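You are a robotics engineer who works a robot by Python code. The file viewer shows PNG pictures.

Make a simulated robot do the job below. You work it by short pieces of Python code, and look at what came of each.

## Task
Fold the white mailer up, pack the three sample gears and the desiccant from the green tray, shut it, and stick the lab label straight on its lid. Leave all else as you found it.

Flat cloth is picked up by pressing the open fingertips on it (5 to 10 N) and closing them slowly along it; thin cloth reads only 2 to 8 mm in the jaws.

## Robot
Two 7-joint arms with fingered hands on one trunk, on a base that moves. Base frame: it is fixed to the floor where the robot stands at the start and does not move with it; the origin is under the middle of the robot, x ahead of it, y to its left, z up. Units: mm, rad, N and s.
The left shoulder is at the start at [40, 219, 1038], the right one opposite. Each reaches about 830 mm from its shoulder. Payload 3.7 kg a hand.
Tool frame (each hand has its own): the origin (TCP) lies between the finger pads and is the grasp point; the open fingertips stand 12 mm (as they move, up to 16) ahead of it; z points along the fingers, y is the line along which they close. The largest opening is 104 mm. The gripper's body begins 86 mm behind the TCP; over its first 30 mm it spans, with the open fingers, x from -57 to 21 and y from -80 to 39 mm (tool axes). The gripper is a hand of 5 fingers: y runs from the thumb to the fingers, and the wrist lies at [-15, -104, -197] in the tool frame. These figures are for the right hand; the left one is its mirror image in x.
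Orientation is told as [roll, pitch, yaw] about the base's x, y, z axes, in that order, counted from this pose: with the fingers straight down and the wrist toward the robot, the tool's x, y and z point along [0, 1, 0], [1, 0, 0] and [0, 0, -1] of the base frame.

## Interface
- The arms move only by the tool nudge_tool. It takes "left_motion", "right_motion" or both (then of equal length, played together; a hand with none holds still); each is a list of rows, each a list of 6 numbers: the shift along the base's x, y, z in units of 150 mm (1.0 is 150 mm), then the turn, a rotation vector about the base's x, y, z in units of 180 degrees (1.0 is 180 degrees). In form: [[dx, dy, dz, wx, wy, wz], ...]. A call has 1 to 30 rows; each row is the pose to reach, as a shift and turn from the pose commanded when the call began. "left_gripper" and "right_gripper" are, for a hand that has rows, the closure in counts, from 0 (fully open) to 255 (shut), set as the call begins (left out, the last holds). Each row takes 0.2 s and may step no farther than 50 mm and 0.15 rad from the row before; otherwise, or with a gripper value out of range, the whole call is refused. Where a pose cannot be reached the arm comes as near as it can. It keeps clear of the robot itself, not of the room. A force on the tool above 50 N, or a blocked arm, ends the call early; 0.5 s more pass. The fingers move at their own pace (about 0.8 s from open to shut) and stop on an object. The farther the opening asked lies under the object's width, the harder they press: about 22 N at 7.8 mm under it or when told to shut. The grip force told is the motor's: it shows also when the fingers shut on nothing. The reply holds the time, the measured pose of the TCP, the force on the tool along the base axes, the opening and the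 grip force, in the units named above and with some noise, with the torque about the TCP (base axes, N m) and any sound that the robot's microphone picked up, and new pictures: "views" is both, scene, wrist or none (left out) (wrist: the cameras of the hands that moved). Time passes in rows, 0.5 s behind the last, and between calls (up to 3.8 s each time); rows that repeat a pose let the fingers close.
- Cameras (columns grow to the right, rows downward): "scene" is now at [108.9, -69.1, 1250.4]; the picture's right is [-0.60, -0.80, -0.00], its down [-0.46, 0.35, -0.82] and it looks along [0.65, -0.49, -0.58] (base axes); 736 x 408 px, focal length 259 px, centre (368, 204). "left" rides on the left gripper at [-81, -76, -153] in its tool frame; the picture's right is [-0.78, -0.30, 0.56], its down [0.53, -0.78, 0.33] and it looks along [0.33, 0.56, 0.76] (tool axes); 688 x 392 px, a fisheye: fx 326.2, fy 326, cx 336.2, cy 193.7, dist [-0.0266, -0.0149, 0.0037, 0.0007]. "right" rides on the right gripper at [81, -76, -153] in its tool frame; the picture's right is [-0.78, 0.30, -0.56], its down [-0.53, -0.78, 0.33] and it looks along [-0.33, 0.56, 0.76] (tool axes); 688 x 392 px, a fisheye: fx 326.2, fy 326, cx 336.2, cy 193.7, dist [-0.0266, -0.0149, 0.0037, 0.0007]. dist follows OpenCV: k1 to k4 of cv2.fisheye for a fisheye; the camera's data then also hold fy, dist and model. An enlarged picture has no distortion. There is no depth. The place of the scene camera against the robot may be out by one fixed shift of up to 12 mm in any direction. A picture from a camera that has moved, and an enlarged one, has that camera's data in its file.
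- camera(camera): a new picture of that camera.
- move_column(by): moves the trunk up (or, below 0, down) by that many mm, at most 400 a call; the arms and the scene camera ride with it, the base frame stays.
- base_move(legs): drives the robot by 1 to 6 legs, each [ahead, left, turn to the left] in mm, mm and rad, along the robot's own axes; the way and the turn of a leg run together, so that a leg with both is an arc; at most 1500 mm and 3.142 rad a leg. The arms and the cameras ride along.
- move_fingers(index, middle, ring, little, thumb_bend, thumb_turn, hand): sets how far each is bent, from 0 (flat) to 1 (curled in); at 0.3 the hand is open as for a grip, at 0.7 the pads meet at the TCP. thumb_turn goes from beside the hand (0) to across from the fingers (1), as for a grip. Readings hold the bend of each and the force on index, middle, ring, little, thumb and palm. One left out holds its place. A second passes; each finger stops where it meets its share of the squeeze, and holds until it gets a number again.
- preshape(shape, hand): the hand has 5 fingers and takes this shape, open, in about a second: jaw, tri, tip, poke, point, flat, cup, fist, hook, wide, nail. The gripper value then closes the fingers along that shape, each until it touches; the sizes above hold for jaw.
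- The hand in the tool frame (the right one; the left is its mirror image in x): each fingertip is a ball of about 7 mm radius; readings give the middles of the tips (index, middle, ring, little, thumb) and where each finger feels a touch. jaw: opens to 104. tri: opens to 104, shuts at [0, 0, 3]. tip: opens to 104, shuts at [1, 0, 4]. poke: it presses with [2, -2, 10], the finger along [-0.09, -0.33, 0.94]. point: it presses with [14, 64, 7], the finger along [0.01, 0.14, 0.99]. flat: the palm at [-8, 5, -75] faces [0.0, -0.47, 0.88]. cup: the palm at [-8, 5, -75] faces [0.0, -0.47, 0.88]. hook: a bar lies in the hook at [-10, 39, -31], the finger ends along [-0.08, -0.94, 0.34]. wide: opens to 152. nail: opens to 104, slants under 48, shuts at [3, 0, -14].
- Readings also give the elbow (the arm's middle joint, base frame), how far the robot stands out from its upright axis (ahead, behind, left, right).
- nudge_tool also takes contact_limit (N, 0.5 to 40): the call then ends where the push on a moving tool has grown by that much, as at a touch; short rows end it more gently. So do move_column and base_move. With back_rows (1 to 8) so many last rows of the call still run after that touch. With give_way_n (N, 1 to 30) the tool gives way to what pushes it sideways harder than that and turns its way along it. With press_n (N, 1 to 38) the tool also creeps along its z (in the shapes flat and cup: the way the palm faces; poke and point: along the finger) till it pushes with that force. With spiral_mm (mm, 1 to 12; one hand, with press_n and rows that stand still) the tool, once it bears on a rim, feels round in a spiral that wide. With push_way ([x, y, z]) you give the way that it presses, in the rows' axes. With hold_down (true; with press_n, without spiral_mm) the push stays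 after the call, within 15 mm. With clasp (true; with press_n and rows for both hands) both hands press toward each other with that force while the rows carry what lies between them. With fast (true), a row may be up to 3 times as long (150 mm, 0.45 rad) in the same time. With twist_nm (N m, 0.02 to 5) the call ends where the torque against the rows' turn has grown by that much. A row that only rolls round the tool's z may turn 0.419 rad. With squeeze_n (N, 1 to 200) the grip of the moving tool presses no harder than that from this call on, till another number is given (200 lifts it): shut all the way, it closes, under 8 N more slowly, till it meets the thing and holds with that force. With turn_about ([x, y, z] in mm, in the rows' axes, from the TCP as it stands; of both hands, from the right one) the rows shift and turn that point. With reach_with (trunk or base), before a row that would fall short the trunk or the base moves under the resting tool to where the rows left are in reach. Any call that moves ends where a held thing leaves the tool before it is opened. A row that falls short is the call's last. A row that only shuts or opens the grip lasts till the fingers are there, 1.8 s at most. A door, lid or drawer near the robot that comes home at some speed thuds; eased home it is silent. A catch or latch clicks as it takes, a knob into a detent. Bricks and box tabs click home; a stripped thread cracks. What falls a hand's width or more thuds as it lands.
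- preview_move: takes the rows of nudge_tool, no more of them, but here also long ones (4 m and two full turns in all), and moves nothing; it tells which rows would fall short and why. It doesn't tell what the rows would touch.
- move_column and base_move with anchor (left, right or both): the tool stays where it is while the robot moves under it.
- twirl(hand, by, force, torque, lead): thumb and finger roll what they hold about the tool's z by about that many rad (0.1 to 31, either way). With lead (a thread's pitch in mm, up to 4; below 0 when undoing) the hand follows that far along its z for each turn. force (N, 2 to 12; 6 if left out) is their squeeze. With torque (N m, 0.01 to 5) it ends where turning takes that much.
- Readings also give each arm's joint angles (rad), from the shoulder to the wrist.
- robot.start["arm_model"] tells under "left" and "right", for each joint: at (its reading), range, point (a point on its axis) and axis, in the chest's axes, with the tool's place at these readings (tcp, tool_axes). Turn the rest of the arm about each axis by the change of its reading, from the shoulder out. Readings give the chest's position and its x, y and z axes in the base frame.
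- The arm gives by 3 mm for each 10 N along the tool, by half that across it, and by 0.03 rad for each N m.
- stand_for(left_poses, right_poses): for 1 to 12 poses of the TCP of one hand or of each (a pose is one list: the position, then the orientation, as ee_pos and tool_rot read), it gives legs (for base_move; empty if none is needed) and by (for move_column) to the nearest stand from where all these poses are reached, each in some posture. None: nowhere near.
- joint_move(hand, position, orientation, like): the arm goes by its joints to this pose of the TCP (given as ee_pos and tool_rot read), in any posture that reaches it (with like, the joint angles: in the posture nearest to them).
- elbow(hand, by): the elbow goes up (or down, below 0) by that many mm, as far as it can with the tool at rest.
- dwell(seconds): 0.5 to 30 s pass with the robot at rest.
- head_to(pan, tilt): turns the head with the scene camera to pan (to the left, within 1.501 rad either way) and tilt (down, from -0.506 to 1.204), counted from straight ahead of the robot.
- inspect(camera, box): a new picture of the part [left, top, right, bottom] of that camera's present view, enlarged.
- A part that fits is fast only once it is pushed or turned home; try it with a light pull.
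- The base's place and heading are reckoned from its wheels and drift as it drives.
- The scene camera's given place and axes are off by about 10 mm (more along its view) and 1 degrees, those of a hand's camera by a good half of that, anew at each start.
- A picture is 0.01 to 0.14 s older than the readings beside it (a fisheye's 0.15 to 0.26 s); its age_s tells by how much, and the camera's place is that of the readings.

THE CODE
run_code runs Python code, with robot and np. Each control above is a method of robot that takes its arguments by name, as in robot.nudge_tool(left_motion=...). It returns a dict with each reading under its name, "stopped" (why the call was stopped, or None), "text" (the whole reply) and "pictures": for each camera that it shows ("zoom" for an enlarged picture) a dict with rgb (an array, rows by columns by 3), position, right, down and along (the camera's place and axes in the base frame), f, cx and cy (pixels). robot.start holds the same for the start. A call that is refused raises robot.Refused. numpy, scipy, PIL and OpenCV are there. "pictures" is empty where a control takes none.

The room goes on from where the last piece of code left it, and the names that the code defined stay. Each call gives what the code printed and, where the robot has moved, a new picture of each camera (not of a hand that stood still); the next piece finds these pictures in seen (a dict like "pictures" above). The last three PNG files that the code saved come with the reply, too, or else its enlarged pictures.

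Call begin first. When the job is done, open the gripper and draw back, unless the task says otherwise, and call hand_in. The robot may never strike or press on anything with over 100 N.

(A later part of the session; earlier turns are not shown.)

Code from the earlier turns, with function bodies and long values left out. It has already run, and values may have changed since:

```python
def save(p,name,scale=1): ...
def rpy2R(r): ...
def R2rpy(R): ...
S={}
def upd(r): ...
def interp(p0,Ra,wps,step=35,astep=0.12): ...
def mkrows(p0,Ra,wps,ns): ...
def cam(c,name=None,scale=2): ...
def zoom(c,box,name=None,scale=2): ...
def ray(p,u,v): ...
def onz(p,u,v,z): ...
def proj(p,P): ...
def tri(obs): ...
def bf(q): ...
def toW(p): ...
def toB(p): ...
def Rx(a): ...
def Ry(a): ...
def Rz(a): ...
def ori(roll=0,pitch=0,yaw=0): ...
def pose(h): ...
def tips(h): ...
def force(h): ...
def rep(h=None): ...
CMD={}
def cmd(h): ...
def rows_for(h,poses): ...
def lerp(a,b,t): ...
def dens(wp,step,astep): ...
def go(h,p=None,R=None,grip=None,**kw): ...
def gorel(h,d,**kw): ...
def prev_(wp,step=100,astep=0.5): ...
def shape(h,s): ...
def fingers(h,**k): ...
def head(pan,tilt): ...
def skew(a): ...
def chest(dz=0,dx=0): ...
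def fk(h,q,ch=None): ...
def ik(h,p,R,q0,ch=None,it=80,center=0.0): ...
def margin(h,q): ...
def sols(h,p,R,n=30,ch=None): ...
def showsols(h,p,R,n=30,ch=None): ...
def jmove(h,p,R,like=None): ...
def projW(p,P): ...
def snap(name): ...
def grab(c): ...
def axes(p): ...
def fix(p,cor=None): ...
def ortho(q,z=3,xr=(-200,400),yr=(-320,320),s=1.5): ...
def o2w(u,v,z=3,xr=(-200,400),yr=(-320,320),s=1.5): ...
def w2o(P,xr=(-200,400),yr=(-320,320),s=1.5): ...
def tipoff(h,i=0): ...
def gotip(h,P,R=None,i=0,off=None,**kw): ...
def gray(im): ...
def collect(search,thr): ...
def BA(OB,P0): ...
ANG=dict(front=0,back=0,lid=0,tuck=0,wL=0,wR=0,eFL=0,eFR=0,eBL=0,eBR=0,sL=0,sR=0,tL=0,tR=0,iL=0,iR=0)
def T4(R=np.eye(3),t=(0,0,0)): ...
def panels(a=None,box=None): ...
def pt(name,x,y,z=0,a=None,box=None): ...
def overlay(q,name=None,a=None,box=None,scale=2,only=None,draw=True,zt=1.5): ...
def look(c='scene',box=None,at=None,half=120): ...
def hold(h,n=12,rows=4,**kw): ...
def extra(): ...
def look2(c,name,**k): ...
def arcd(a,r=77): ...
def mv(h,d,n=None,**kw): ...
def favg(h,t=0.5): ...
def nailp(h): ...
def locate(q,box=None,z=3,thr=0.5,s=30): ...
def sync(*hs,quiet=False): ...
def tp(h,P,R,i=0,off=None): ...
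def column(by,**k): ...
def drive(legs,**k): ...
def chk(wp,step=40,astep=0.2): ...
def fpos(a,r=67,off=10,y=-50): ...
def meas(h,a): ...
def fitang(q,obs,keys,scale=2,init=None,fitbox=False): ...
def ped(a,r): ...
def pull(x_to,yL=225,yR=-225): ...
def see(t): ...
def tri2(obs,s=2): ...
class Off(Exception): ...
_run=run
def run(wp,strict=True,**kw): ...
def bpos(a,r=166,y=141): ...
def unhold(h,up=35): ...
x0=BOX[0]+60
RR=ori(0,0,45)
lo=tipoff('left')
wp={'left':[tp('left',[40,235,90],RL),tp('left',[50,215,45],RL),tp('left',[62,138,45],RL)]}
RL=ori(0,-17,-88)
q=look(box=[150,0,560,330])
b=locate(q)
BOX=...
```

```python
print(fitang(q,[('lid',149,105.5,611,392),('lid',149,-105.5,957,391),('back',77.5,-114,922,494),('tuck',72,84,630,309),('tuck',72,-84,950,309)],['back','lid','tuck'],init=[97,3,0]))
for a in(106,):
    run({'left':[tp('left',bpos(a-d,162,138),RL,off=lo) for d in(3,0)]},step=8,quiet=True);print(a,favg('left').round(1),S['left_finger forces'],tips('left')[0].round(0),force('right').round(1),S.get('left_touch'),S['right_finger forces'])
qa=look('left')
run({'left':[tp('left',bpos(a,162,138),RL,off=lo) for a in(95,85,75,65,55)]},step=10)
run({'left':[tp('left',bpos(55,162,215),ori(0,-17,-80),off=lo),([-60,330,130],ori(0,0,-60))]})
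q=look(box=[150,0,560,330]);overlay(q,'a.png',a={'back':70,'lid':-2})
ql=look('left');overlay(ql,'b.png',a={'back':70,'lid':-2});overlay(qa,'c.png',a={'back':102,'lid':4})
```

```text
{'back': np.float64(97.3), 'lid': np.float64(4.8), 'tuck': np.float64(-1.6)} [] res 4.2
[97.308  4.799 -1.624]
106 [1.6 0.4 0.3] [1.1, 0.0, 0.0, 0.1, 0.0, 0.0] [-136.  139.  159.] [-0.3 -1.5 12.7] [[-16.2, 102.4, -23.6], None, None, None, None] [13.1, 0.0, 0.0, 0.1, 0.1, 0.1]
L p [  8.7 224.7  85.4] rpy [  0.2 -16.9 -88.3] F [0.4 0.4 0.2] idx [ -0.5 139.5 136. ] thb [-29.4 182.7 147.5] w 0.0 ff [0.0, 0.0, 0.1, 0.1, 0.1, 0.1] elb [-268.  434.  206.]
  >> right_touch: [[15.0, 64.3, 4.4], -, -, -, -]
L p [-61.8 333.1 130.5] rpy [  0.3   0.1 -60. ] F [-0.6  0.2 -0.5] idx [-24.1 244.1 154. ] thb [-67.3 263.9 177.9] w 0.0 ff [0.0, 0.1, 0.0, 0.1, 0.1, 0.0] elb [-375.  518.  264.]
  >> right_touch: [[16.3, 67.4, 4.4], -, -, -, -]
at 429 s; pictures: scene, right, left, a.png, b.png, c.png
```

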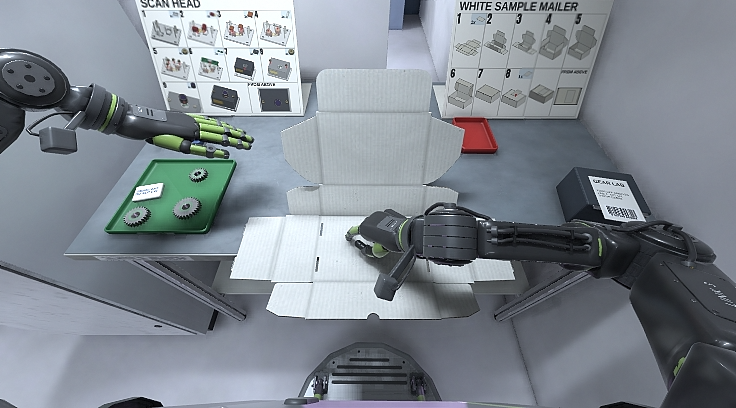

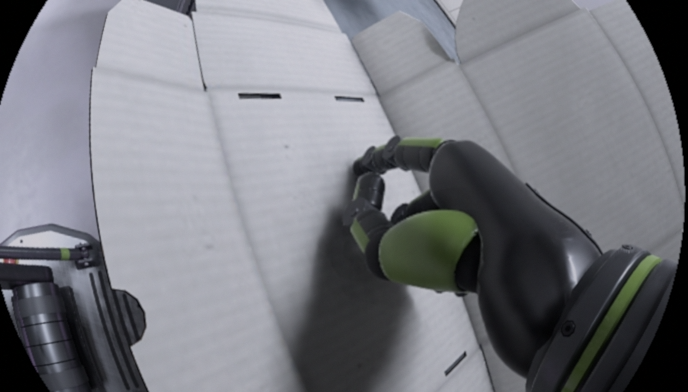

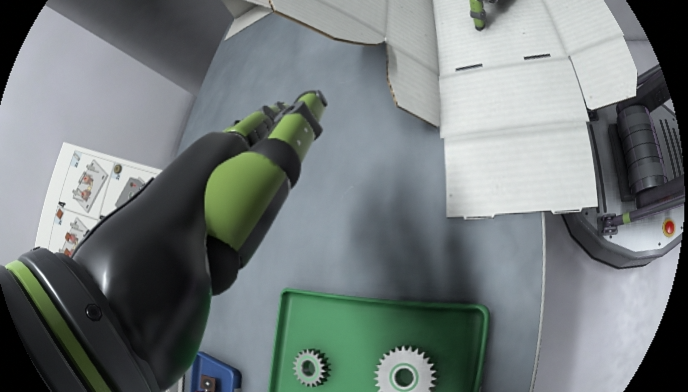

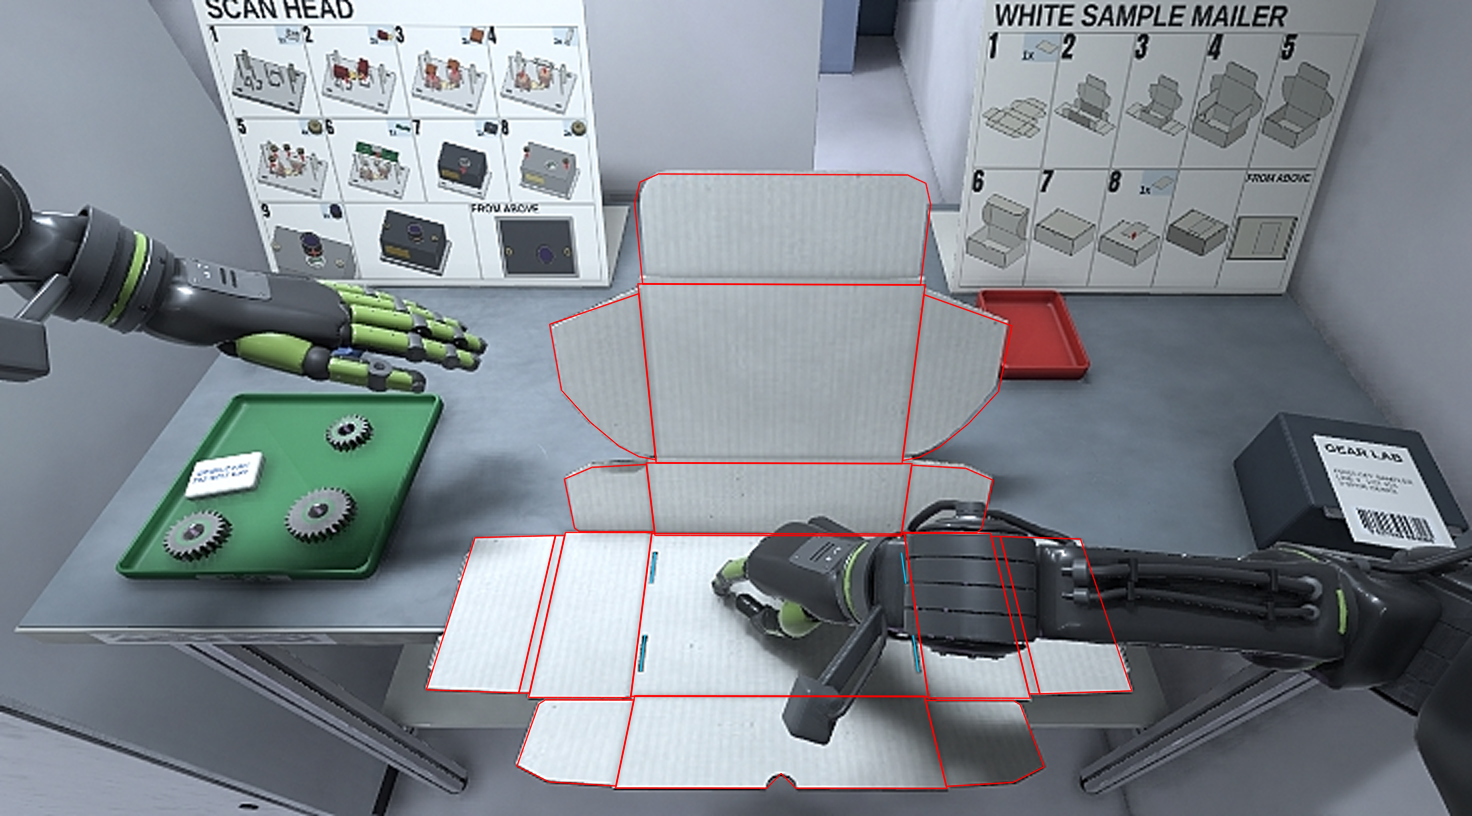

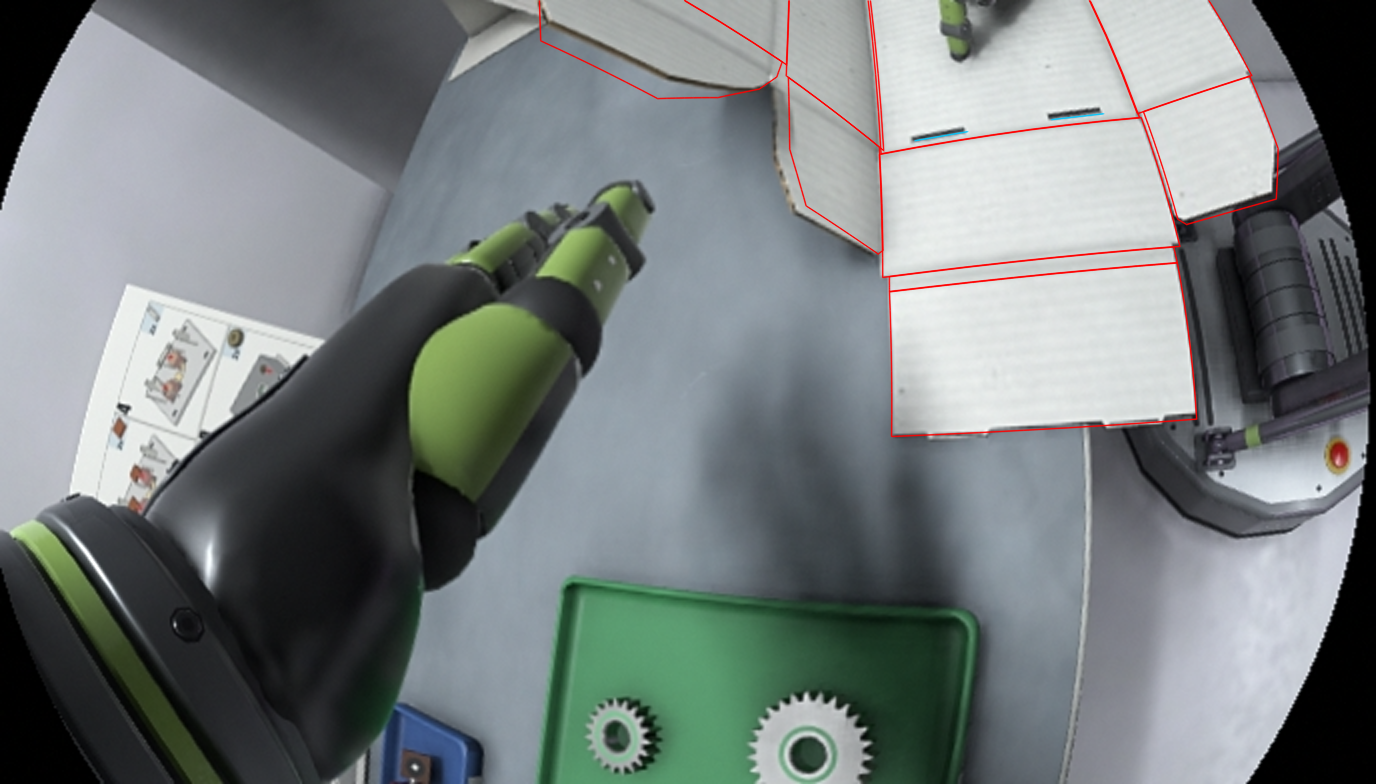

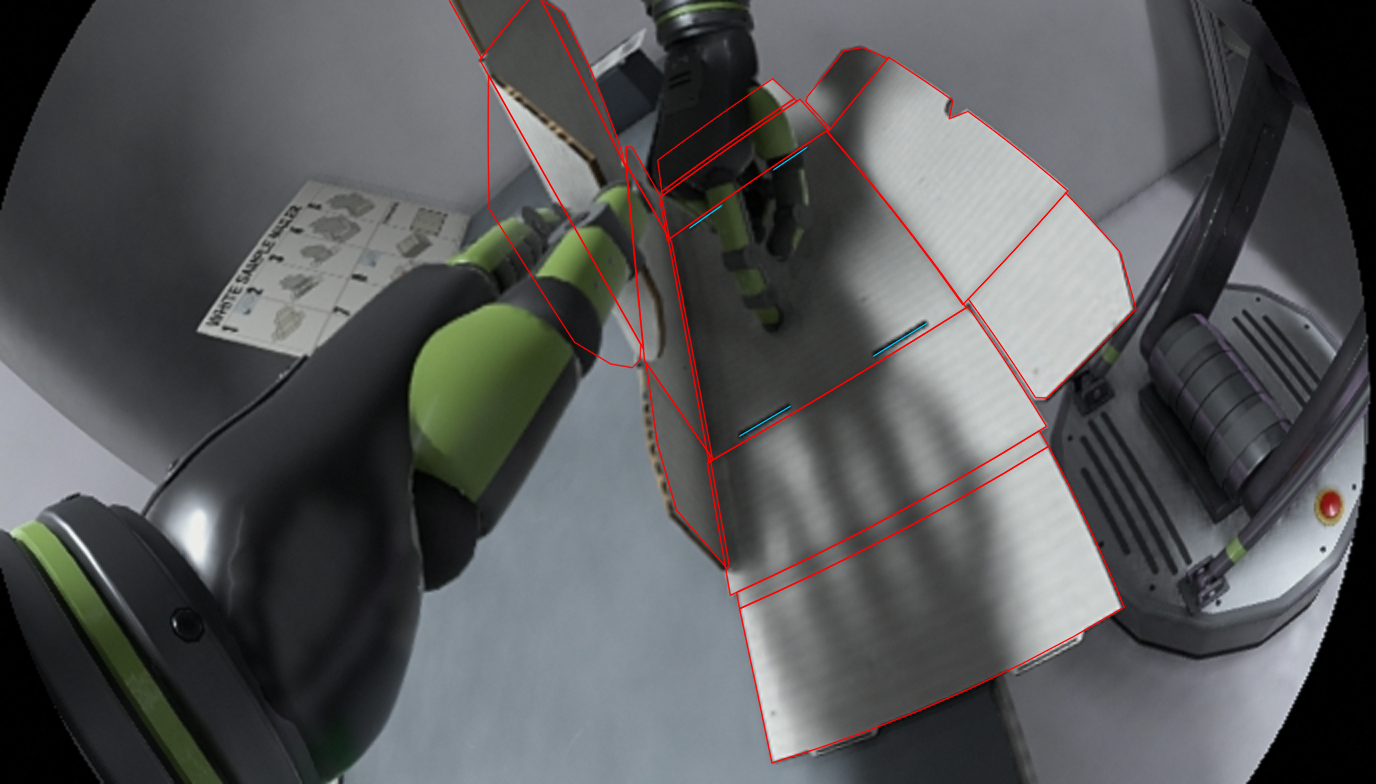

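```python
ANG.update(back=67,lid=1,wL=18)
unhold('right',40)
shape('left','point');upd(robot.dwell(seconds=1))
RL,RR=ori(0,0,-45),ori(0,0,45);lo=tipoff('left');io=tipoff('right')
x0=BOX[0]+52
wp={'left':[tp('left',[x0-30,130,110],RL),tp('left',[x0,75,30],RL)],'right':[tp('right',[x0-20,-78,60],RR),tp('right',[x0,-78,30],RR)]}
chk(wp);run(wp,quiet=True);sync('left','right',quiet=True)
run({'left':[tp('left',[x0,75,17],RL)],'right':[tp('right',[x0,-78,17],RR)]},step=8,quiet=True)
run({'left':[tp('left',[-95+74,75,17],RL)],'right':[tp('right',[-95+74,-78,17],RR)]},step=5,contact_limit=8)
run({'left':[tp('left',[-50,90,40],RL),tp('left',[-90,230,130],RL)],'right':[tp('right',[-50,-90,40],RR),tp('right',[-90,-230,130],RR)]},quiet=True)
head(0,0.85)
q=look(box=[190,20,560,300]);b=locate(q,box=[-95,BOX[1],0],s=40)
if b:BOX=b
overlay(q,'a.png')
```

```text
R p [-183.6   -8.7   37.5] rpy [ 0.  -0.1 44.9] F [ 0.4 -0.  -0.4] idx [-149.3   45.7   37.5] thb [-174.5   25.8   64.9] w 0.0 ff [0.1, 0.0, 0.1, 0.0, 0.0, 0.0] elb [-251. -382.  178.]
point [0.27, 0.98, 0.98, 0.96, 0.96, 0.58] [[-13.5, 64.0, -0.9], [9.9, -6.5, -55.1], [24.7, -11.0, -58.6], [37.8, -10.8, -61.1], [-18.1, 33.6, -27.2]]
left min margin,joint,row (np.float64(0.04), 4, 4, 8) err 0.0 elbow|y| 531 q [ 0.87  1.02 -1.13  2.33  0.9  -1.1   0.5 ]
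right min margin,joint,row (np.float64(0.1), 4, 3, 8) err 0.0 elbow|y| 488 q [ 0.95  1.04 -1.22  2.3   0.95 -1.03  0.46]
L p [-56.2 127.8  16.3] rpy [ -0.1  -0.1 -45.1] F [-0.2  0.   0.5] idx [-21.1  73.4  17.6] thb [-47.4  93.5  43.1] w 95.8 ff [0.4, 0.0, 0.0, 0.0, 0.0, 0.0] elb [-294.  444.  183.]
R p [ -55.  -131.8   19.2] rpy [ 0.  -0.1 45.1] F [-0.4  0.   0.9] idx [-20.5 -78.4  19.1] thb [-46.  -97.3  46.7] w 95.9 ff [0.6, 0.0, 0.0, 0.1, 0.1, 0.0] elb [-298. -456.  221.]
  >> left_touch: [[-11.2, 69.4, 4.8], -, -, -, -]
  >> right_touch: [[11.2, 67.7, 4.3], -, -, -, -]
box [-97.4  -2.5  -0.3] [0.96, 0.94, 0.92, 0.94] res 0.5
at 447 s; pictures: scene, right, left, a.png
```

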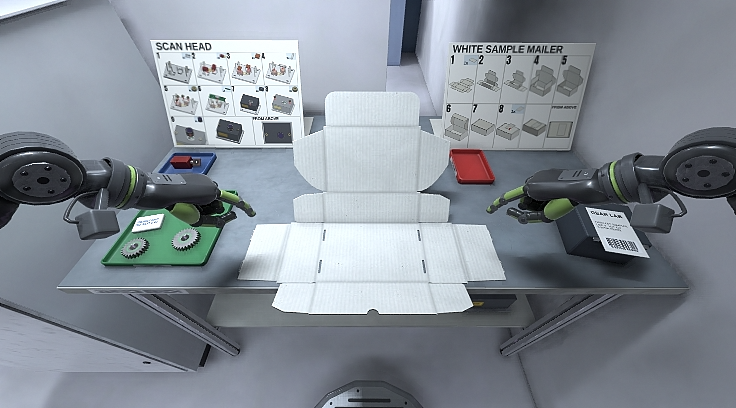

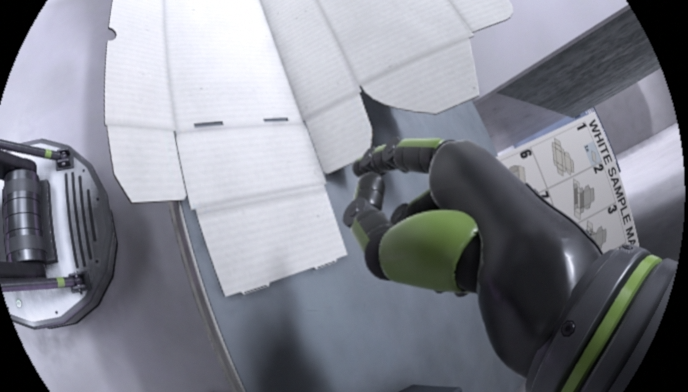

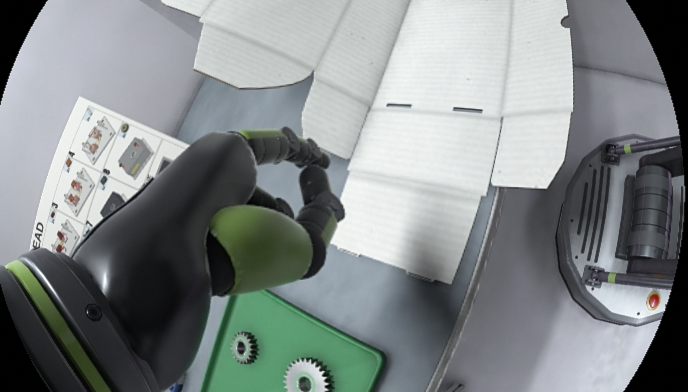

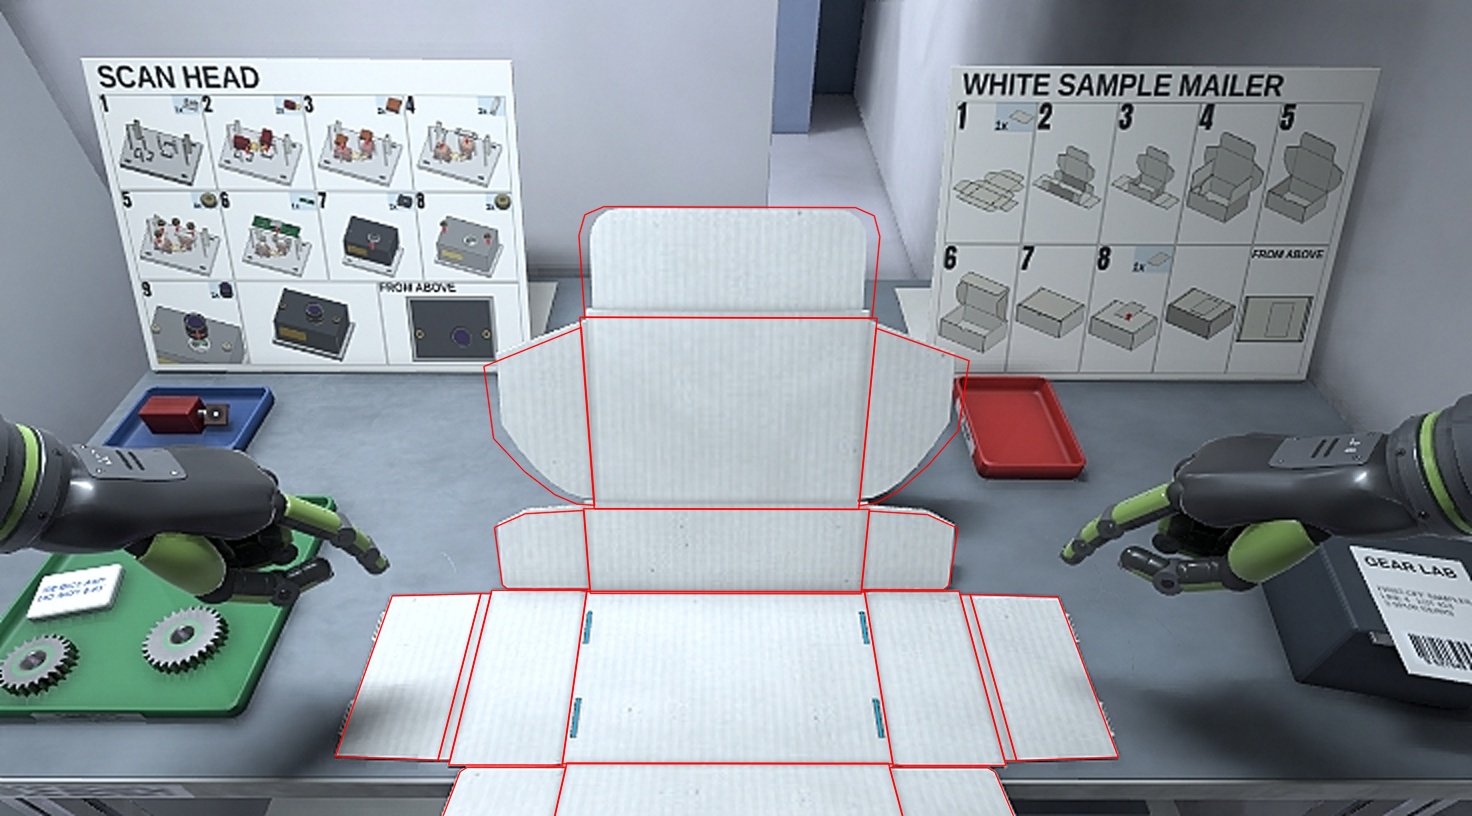

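```python
fitang(q,[('lid',149,105.5,588,309),('lid',149,-105.5,872,310),('back',77.5,114,586,506),('back',77.5,-114,868,507),('eBL',61,73,496,524),('eBR',61,-73,955,526)],['back','lid'],init=[65,0])
upd(robot.dwell(seconds=20))
q2=look(box=[190,20,560,300]);overlay(q2,'a.png',a={'back':64,'lid':-2,'wL':10})
print(np.abs(q2['rgb'].astype(int)-q['rgb']).mean())
```

```text
{'back': np.float64(63.4), 'lid': np.float64(-3.8)} [] res 1.6
1.1897633827081557
at 467 s; pictures: scene, a.png
```

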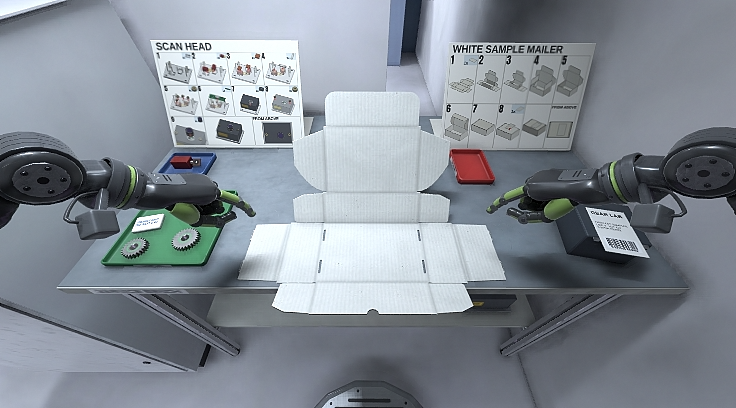

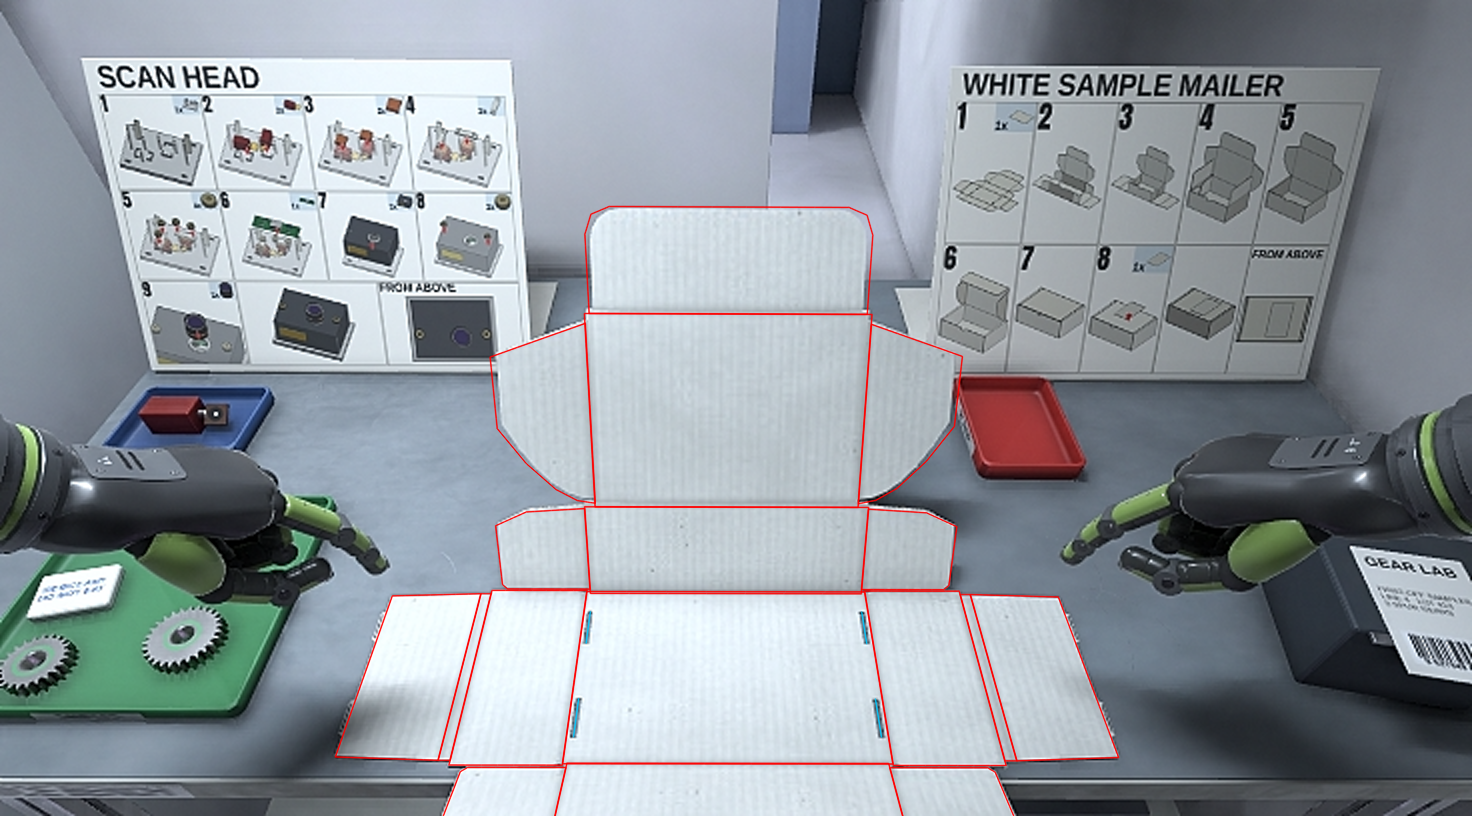

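```python
ANG.update(back=63.4,lid=-3.8,wL=10)
shape('left','flat');RR=ori(0,0,15);io=tipoff('right')
wp={'right':[tp('right',[BOX[0]-35,-60,90],ori(0,0,30)),tp('right',[BOX[0]-35,40,30],RR)]};chk(wp);print(prev_(wp)[:200])
run(wp,quiet=True);sync('right',quiet=True);gotip('right',[BOX[0]-35,40,11],RR,step=6,quiet=True);hold('right',15,rows=8)
lo=tipoff('left');print(lo)
wp={'left':[tp('left',bpos(60,162,260),ori(0,-15,-65),off=lo),tp('left',bpos(52,162,215),ori(0,-15,-72),off=lo),tp('left',bpos(52,162,134),ori(0,-15,-78),off=lo)]}
chk(wp);run(wp,step=20);sync('left',quiet=True)
RL=ori(0,-15,-88)
run({'left':[tp('left',bpos(a,162,134),ori(0,-15,-78-10*min(1,(a-52)/25)),off=lo) for a in(60,68,76,84,92,100)]},step=10,contact_limit=8)
for a in(108,116):
    run({'left':[tp('left',bpos(a-d,162,134),RL,off=lo) for d in(4,0)]},step=8,quiet=True);print(a,favg('left').round(1),S['left_finger forces'],tips('left')[0].round(0),force('right').round(1),S['right_finger forces'])
q=look(box=[190,20,560,300]);overlay(q,'a.png',a={'back':112,'lid':4})
ql=look('left');overlay(ql,'b.png',a={'back':112,'lid':4})
```

```text
flat [0.03, 0.03, 0.05, 0.17, 0.34, 0.21] [[-12.0, 93.4, -20.9], [11.2, 102.0, -15.5], [32.3, 92.3, -17.3], [54.5, 65.9, -27.6], [-41.9, 57.2, -48.4]]
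right min margin,joint,row (np.float64(0.03), 4, 5, 9) err 0.047 elbow|y| 525 q [ 1.33  0.34 -1.74  2.31  0.6  -1.63  1.7 ]
every row is in reach
right fingertips at the last pose, as now bent (base frame): [[466.0, 152.0, 851.0], [410.0, 105.0, 908.0], [413.0, 89.0, 914.0], [417.0, 78.0, 918.0], [435.0, 144.0, 878.0]]
R p [-186.5   10.3    5.8] rpy [ 0.4 -2.2 14.9] F [-4.4 -3.  14.2] idx [-128.8   40.1    8.7] thb [-162.4   35.1   34.5] w 96.1 ff [14.0, 0.0, 0.1, 0.0, 0.0, 0.0] elb [-234. -317.  149.]
  >> right_touch: [[15.2, 66.9, 5.3], -, -, -, -]
[-10.9  94.  -21.6]
left min margin,joint,row (np.float64(0.51), 4, 0, 10) err 0.0 elbow|y| 535 q [ 1.09  0.62 -0.73  0.98  1.78 -1.42 -1.2 ]
L p [ 71.8 219.4  83.3] rpy [ -0.4 -15.  -78. ] F [ 0.3  0.5 -0.6] idx [ 79.  133.2 128.2] thb [ 41.4 170.7 143.4] w 0.1 ff [0.0, 0.0, 0.0, 0.1, 0.1, 0.0] elb [-235.  406.  220.]
  >> right_touch: [[15.7, 67.6, 4.7], -, -, -, -]
L p [-40.9 219.6 117.3] rpy [  0.3 -14.9 -87.8] F [ 1.2  1.  -0.7] idx [-49.5 132.8 166.4] thb [-79.7 176.5 176.9] w 0.1 ff [1.0, 0.0, 0.0, 0.0, 0.0, 0.0] elb [-304.  470.  220.]
  >> left_touch: [[-17.2, 101.5, -24.6], -, -, -, -]
  >> right_touch: [[15.6, 66.7, 5.1], -, -, -, -]
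108 [0.8 0.5 0.1] [0.7, 0.0, 0.0, 0.0, 0.0, 0.0] [-72. 132. 160.] [-2.2 -1.8 14.9] [14.7, 0.0, 0.0, 0.0, 0.0, 0.0]
116 [ 1.5  2.  -0.7] [1.8, 0.0, 0.1, 0.0, 1.2, 0.0] [-93. 132. 151.] [-2.6 -2.  15.9] [15.2, 0.0, 0.0, 0.0, 0.0, 0.0]
at 491 s; pictures: scene, right, left, a.png, b.png
```

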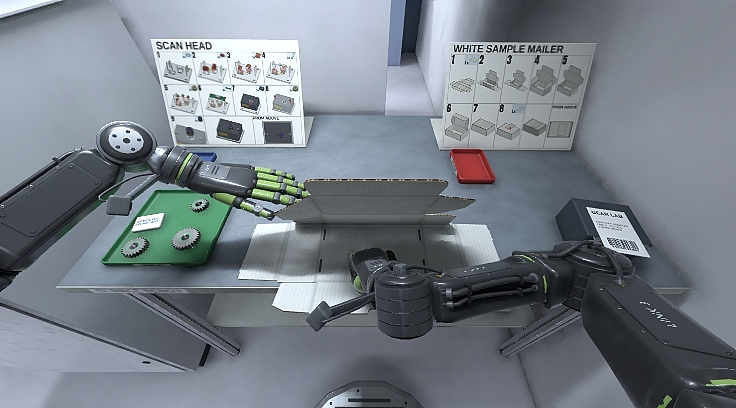

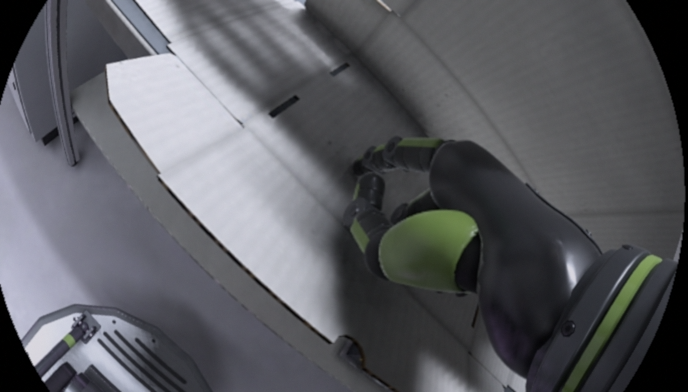

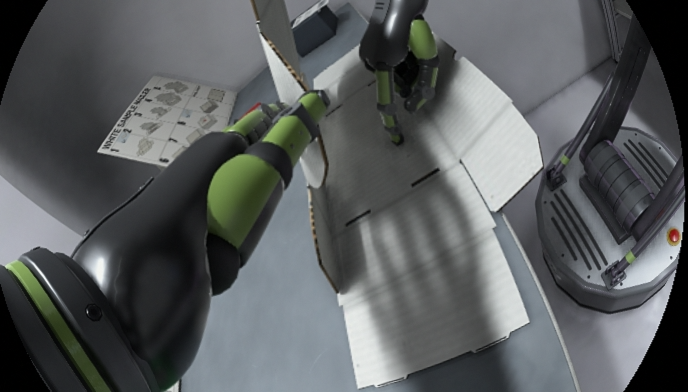

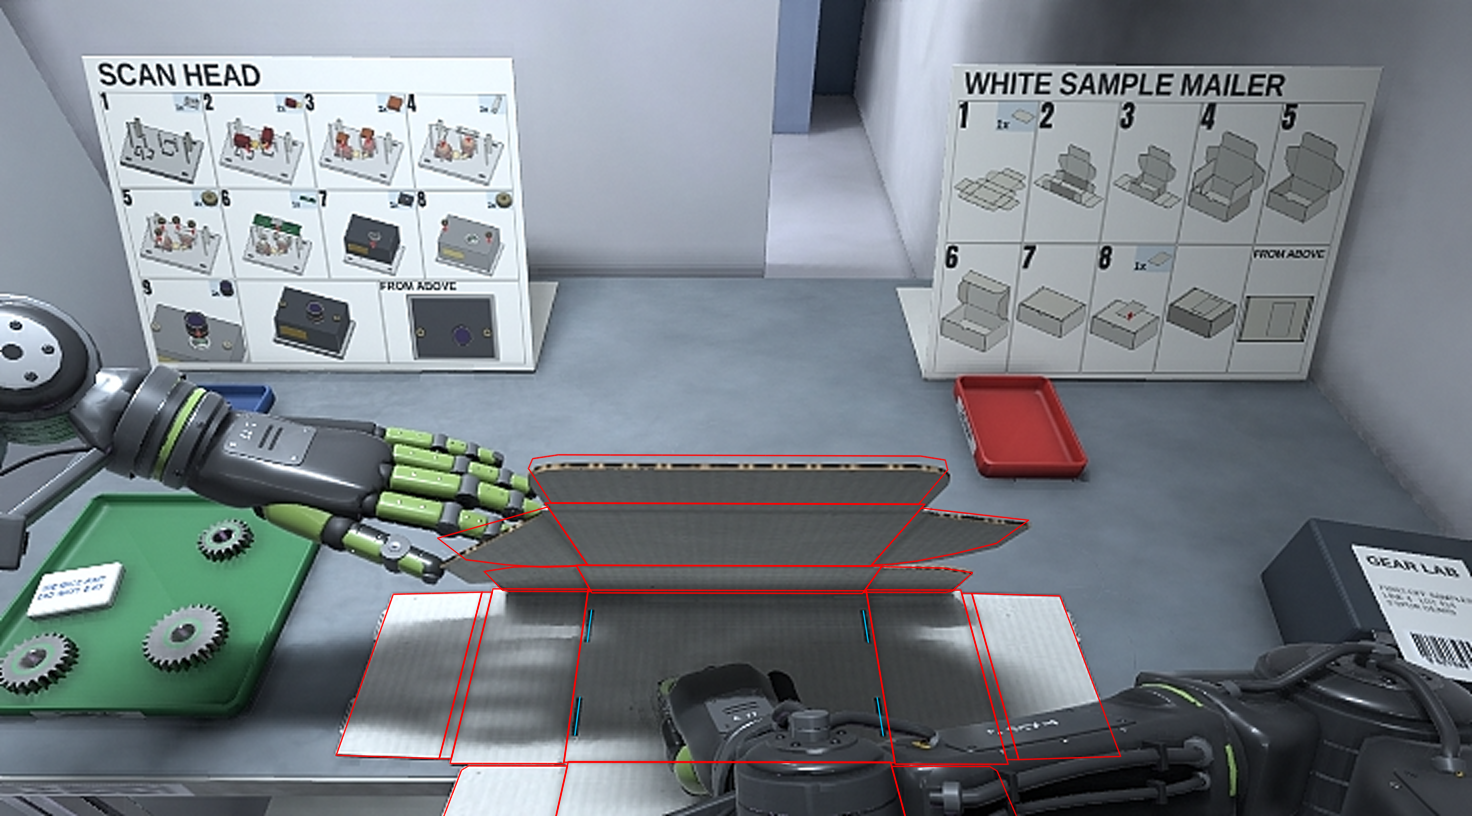

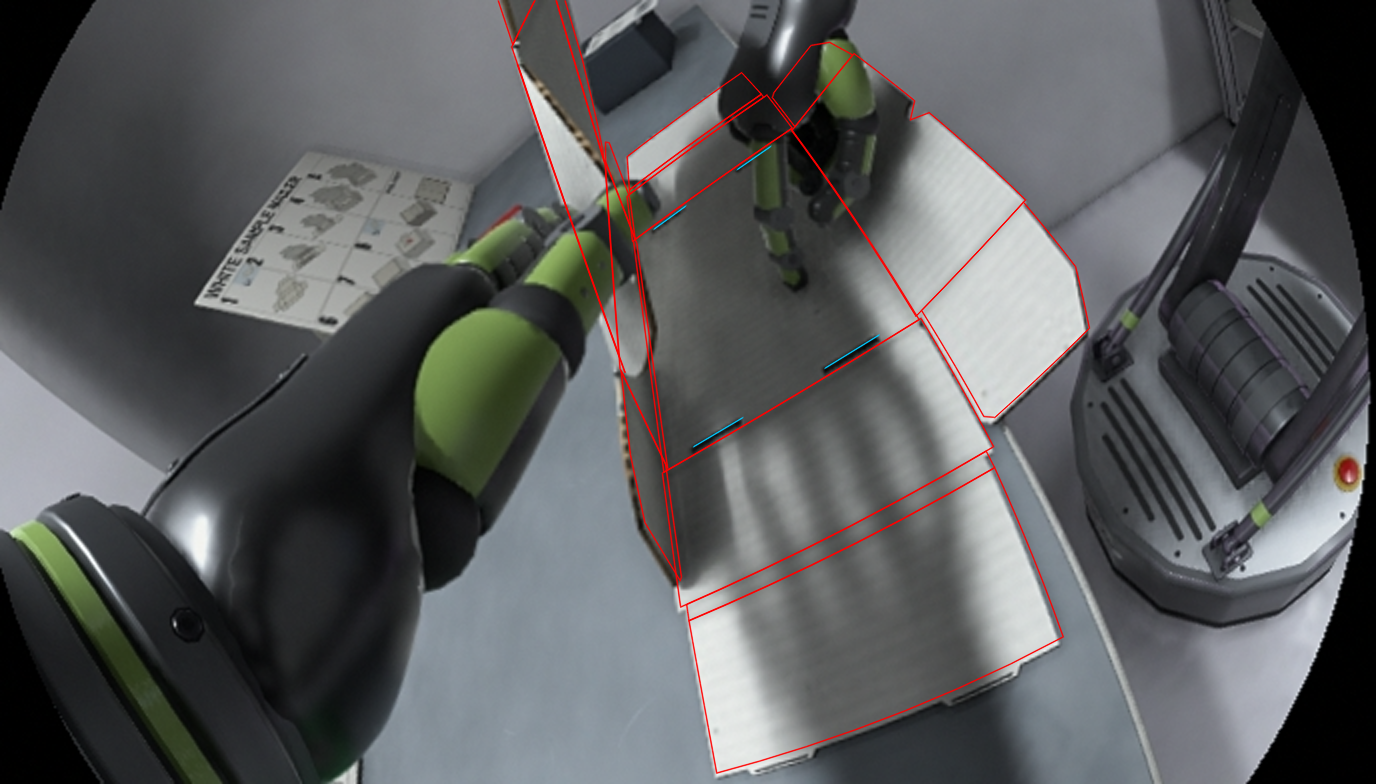

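```python
run({'left':[tp('left',bpos(a,162,138),RL,off=lo) for a in(117,121,125,128)]},step=8,contact_limit=5)
print(S['right_finger forces'])
qa=look('left');overlay(qa,'b.png',a={'back':124,'lid':4})
run({'left':[tp('left',bpos(a,162,138),RL,off=lo) for a in(120,110,100,90,80,72)]},step=8,quiet=True)
run({'left':[tp('left',bpos(72,162,215),ori(0,-15,-80),off=lo),([-40,330,130],ori(0,0,-75))]},quiet=True);upd(robot.dwell(seconds=2))
q=look(box=[190,20,560,300]);overlay(q,'a.png',a={'back':88,'lid':0})
ql=look('left');overlay(ql,'c.png',a={'back':88,'lid':0})
```

```text
L p [-114.3  222.1   85.5] rpy [  0.3 -15.  -87.9] F [0.7 1.6 0.1] idx [-123.2  134.7  133.3] thb [-155.2  178.1  145.4] w 0.0 ff [1.2, 0.0, 0.0, 0.0, 0.1, 0.1] elb [-369.  503.  226.]
  >> left_touch: [[-16.4, 96.5, -20.5], -, -, -, -]
  >> right_touch: [[15.3, 66.7, 4.4], -, -, -, -]
[14.8, 0.0, 0.0, 0.1, 0.0, 0.0]
at 502 s; pictures: scene, left, b.png, a.png, c.png
```

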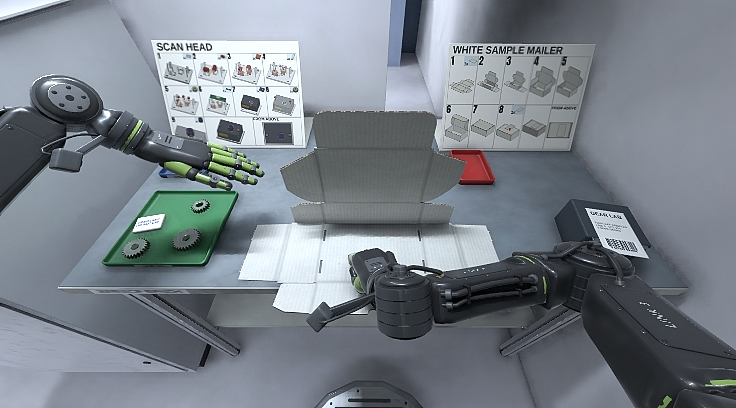

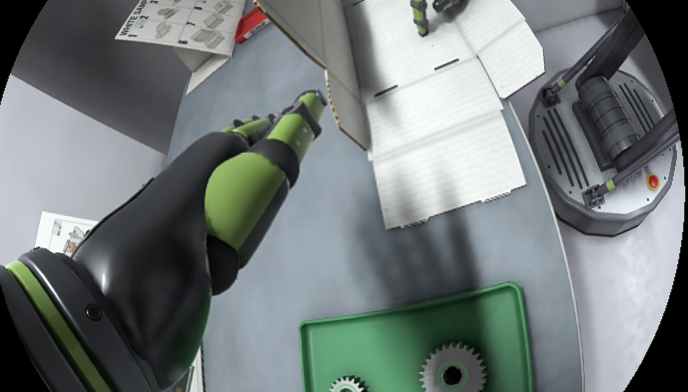

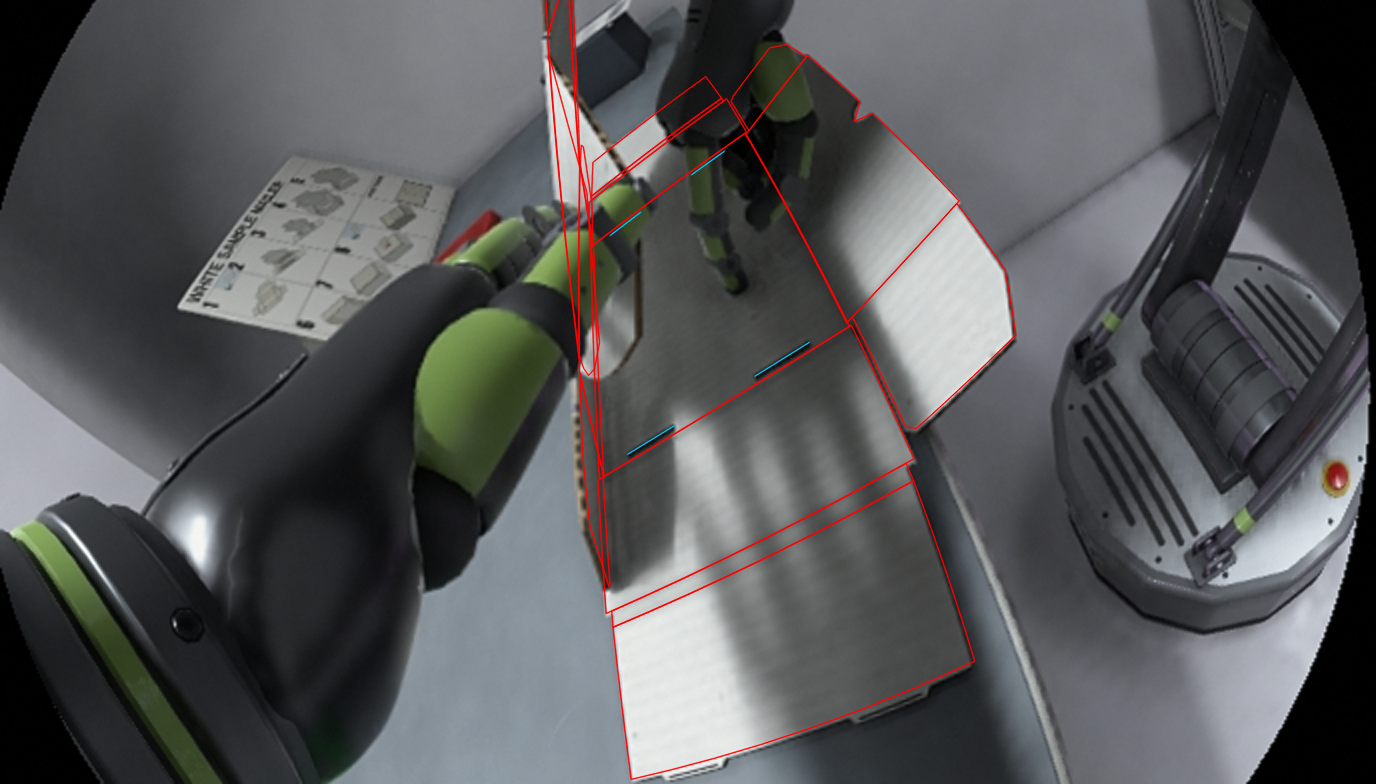

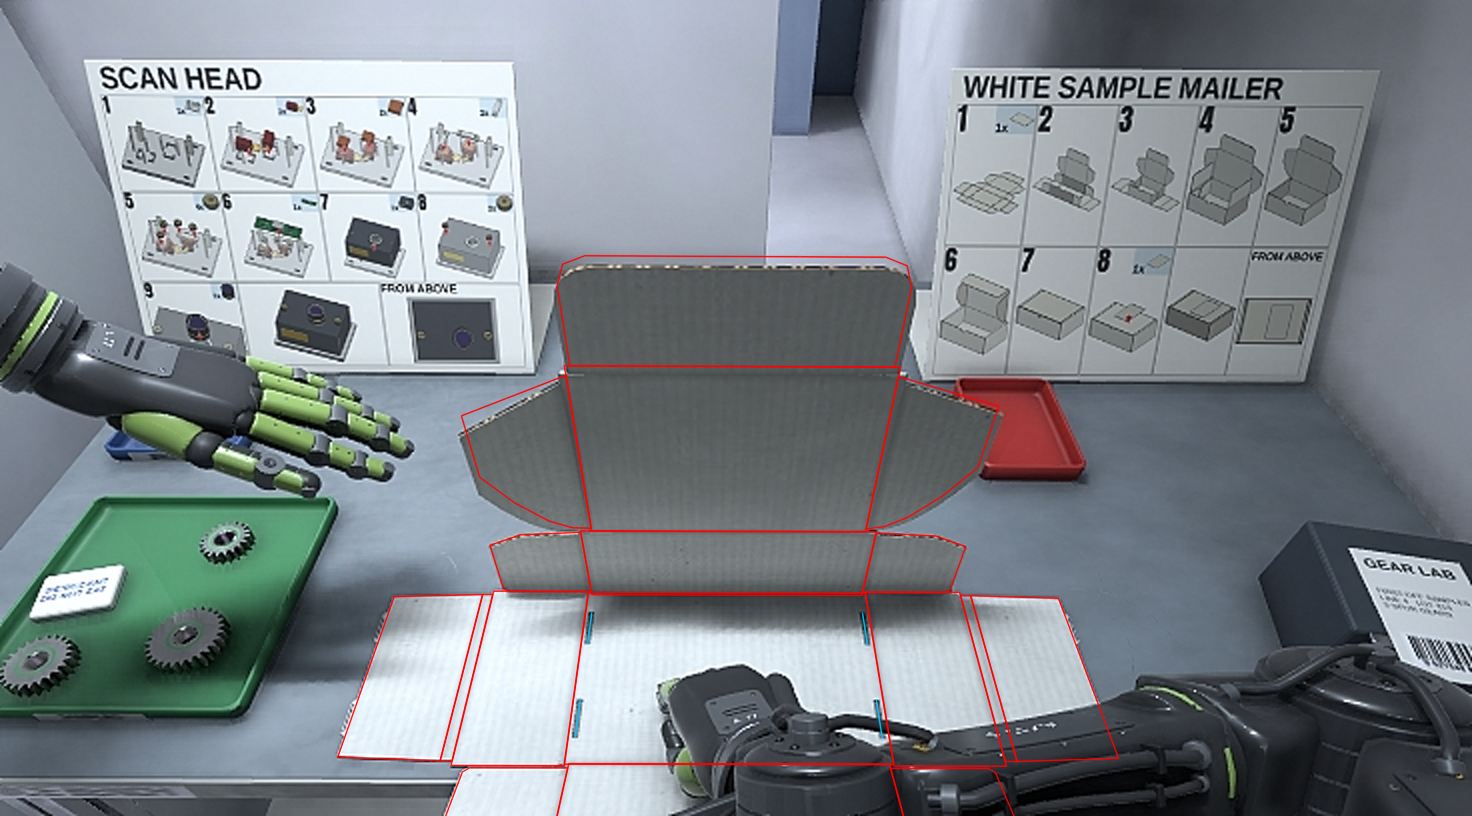

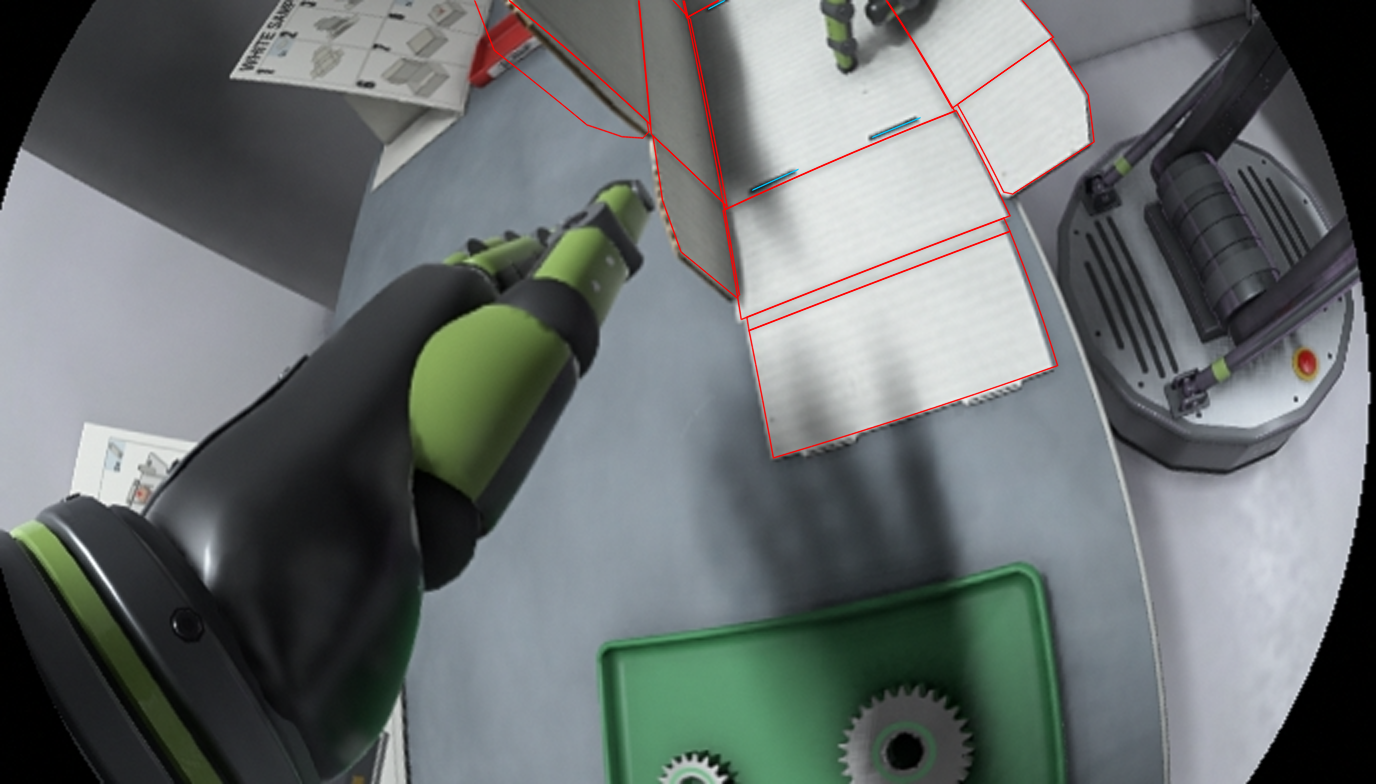

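```python
ANG.update(back=88,lid=3,wL=22,wR=3)
unhold('right',45)
run({'right':[tp('right',[-150,-120,110],ori(0,0,50))]},quiet=True)
drive([[-75,0,0]])
shape('left','nail');go('left',grip=150,quiet=True)
head(0,0.8)
q=look(box=[220,50,520,310]);b=locate(q)
if b:BOX=b
overlay(q,'a.png')
RR=ori(0,0,90);io=tipoff('right')
wp={'right':[tp('right',[BOX[0]-20,-130,100],RR),tp('right',[BOX[0]-8,-90,30],RR)]};chk(wp)
run(wp,quiet=True);sync('right',quiet=True);gotip('right',[BOX[0]-8,-90,11],RR,step=6,quiet=True);hold('right',18,rows=8)
print(S['left_fingertips'])
```

```text
R p [-186.9   10.9   42.9] rpy [-0.2  0.  15. ] F [ 0.   0.3 -0.5] idx [-131.5   39.8   43. ] thb [-161.9   36.4   70.2] w 0.1 ff [0.0, 0.0, 0.1, 0.0, 0.0, 0.1] elb [-219. -304.  165.]
chest [-596.    7.  315.] [10.6, 65.1, 0.096] None
nail [0.31, 0.92, 0.93, 0.91, 0.32, 0.88] [[-0.2, 59.0, 1.2], [9.4, -3.6, -44.5], [25.5, -7.1, -51.8], [38.2, -8.9, -54.5], [-7.0, -52.9, 2.2]]
box [-97.2  -2.2  -0.3] [0.93, 0.93, 0.93, 0.9] res 0.5
right min margin,joint,row (np.float64(0.31), 4, 0, 7) err 0.0 elbow|y| 503 q [ 1.11  0.69 -1.11  1.4   1.75 -1.29 -1.03]
R p [ -90.2 -148.1    5.4] rpy [ 0.2 -2.5 90.1] F [-1.2 -7.  16.7] idx [-103.8  -84.1    7.2] thb [-108.1 -118.5   34.2] w 0.1 ff [16.9, 0.1, 0.0, 0.0, 0.0, 0.1] elb [-332. -404.  206.]
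  >> right_touch: [[15.7, 65.6, 5.6], -, -, -, -]
[[-1.3, 29.3, -13.5], [9.1, -4.6, -47.1], [24.9, -7.1, -54.8], [35.7, -8.4, -62.3], [-0.5, -29.6, -15.3]]
at 519 s; pictures: scene, right, left, a.png
```

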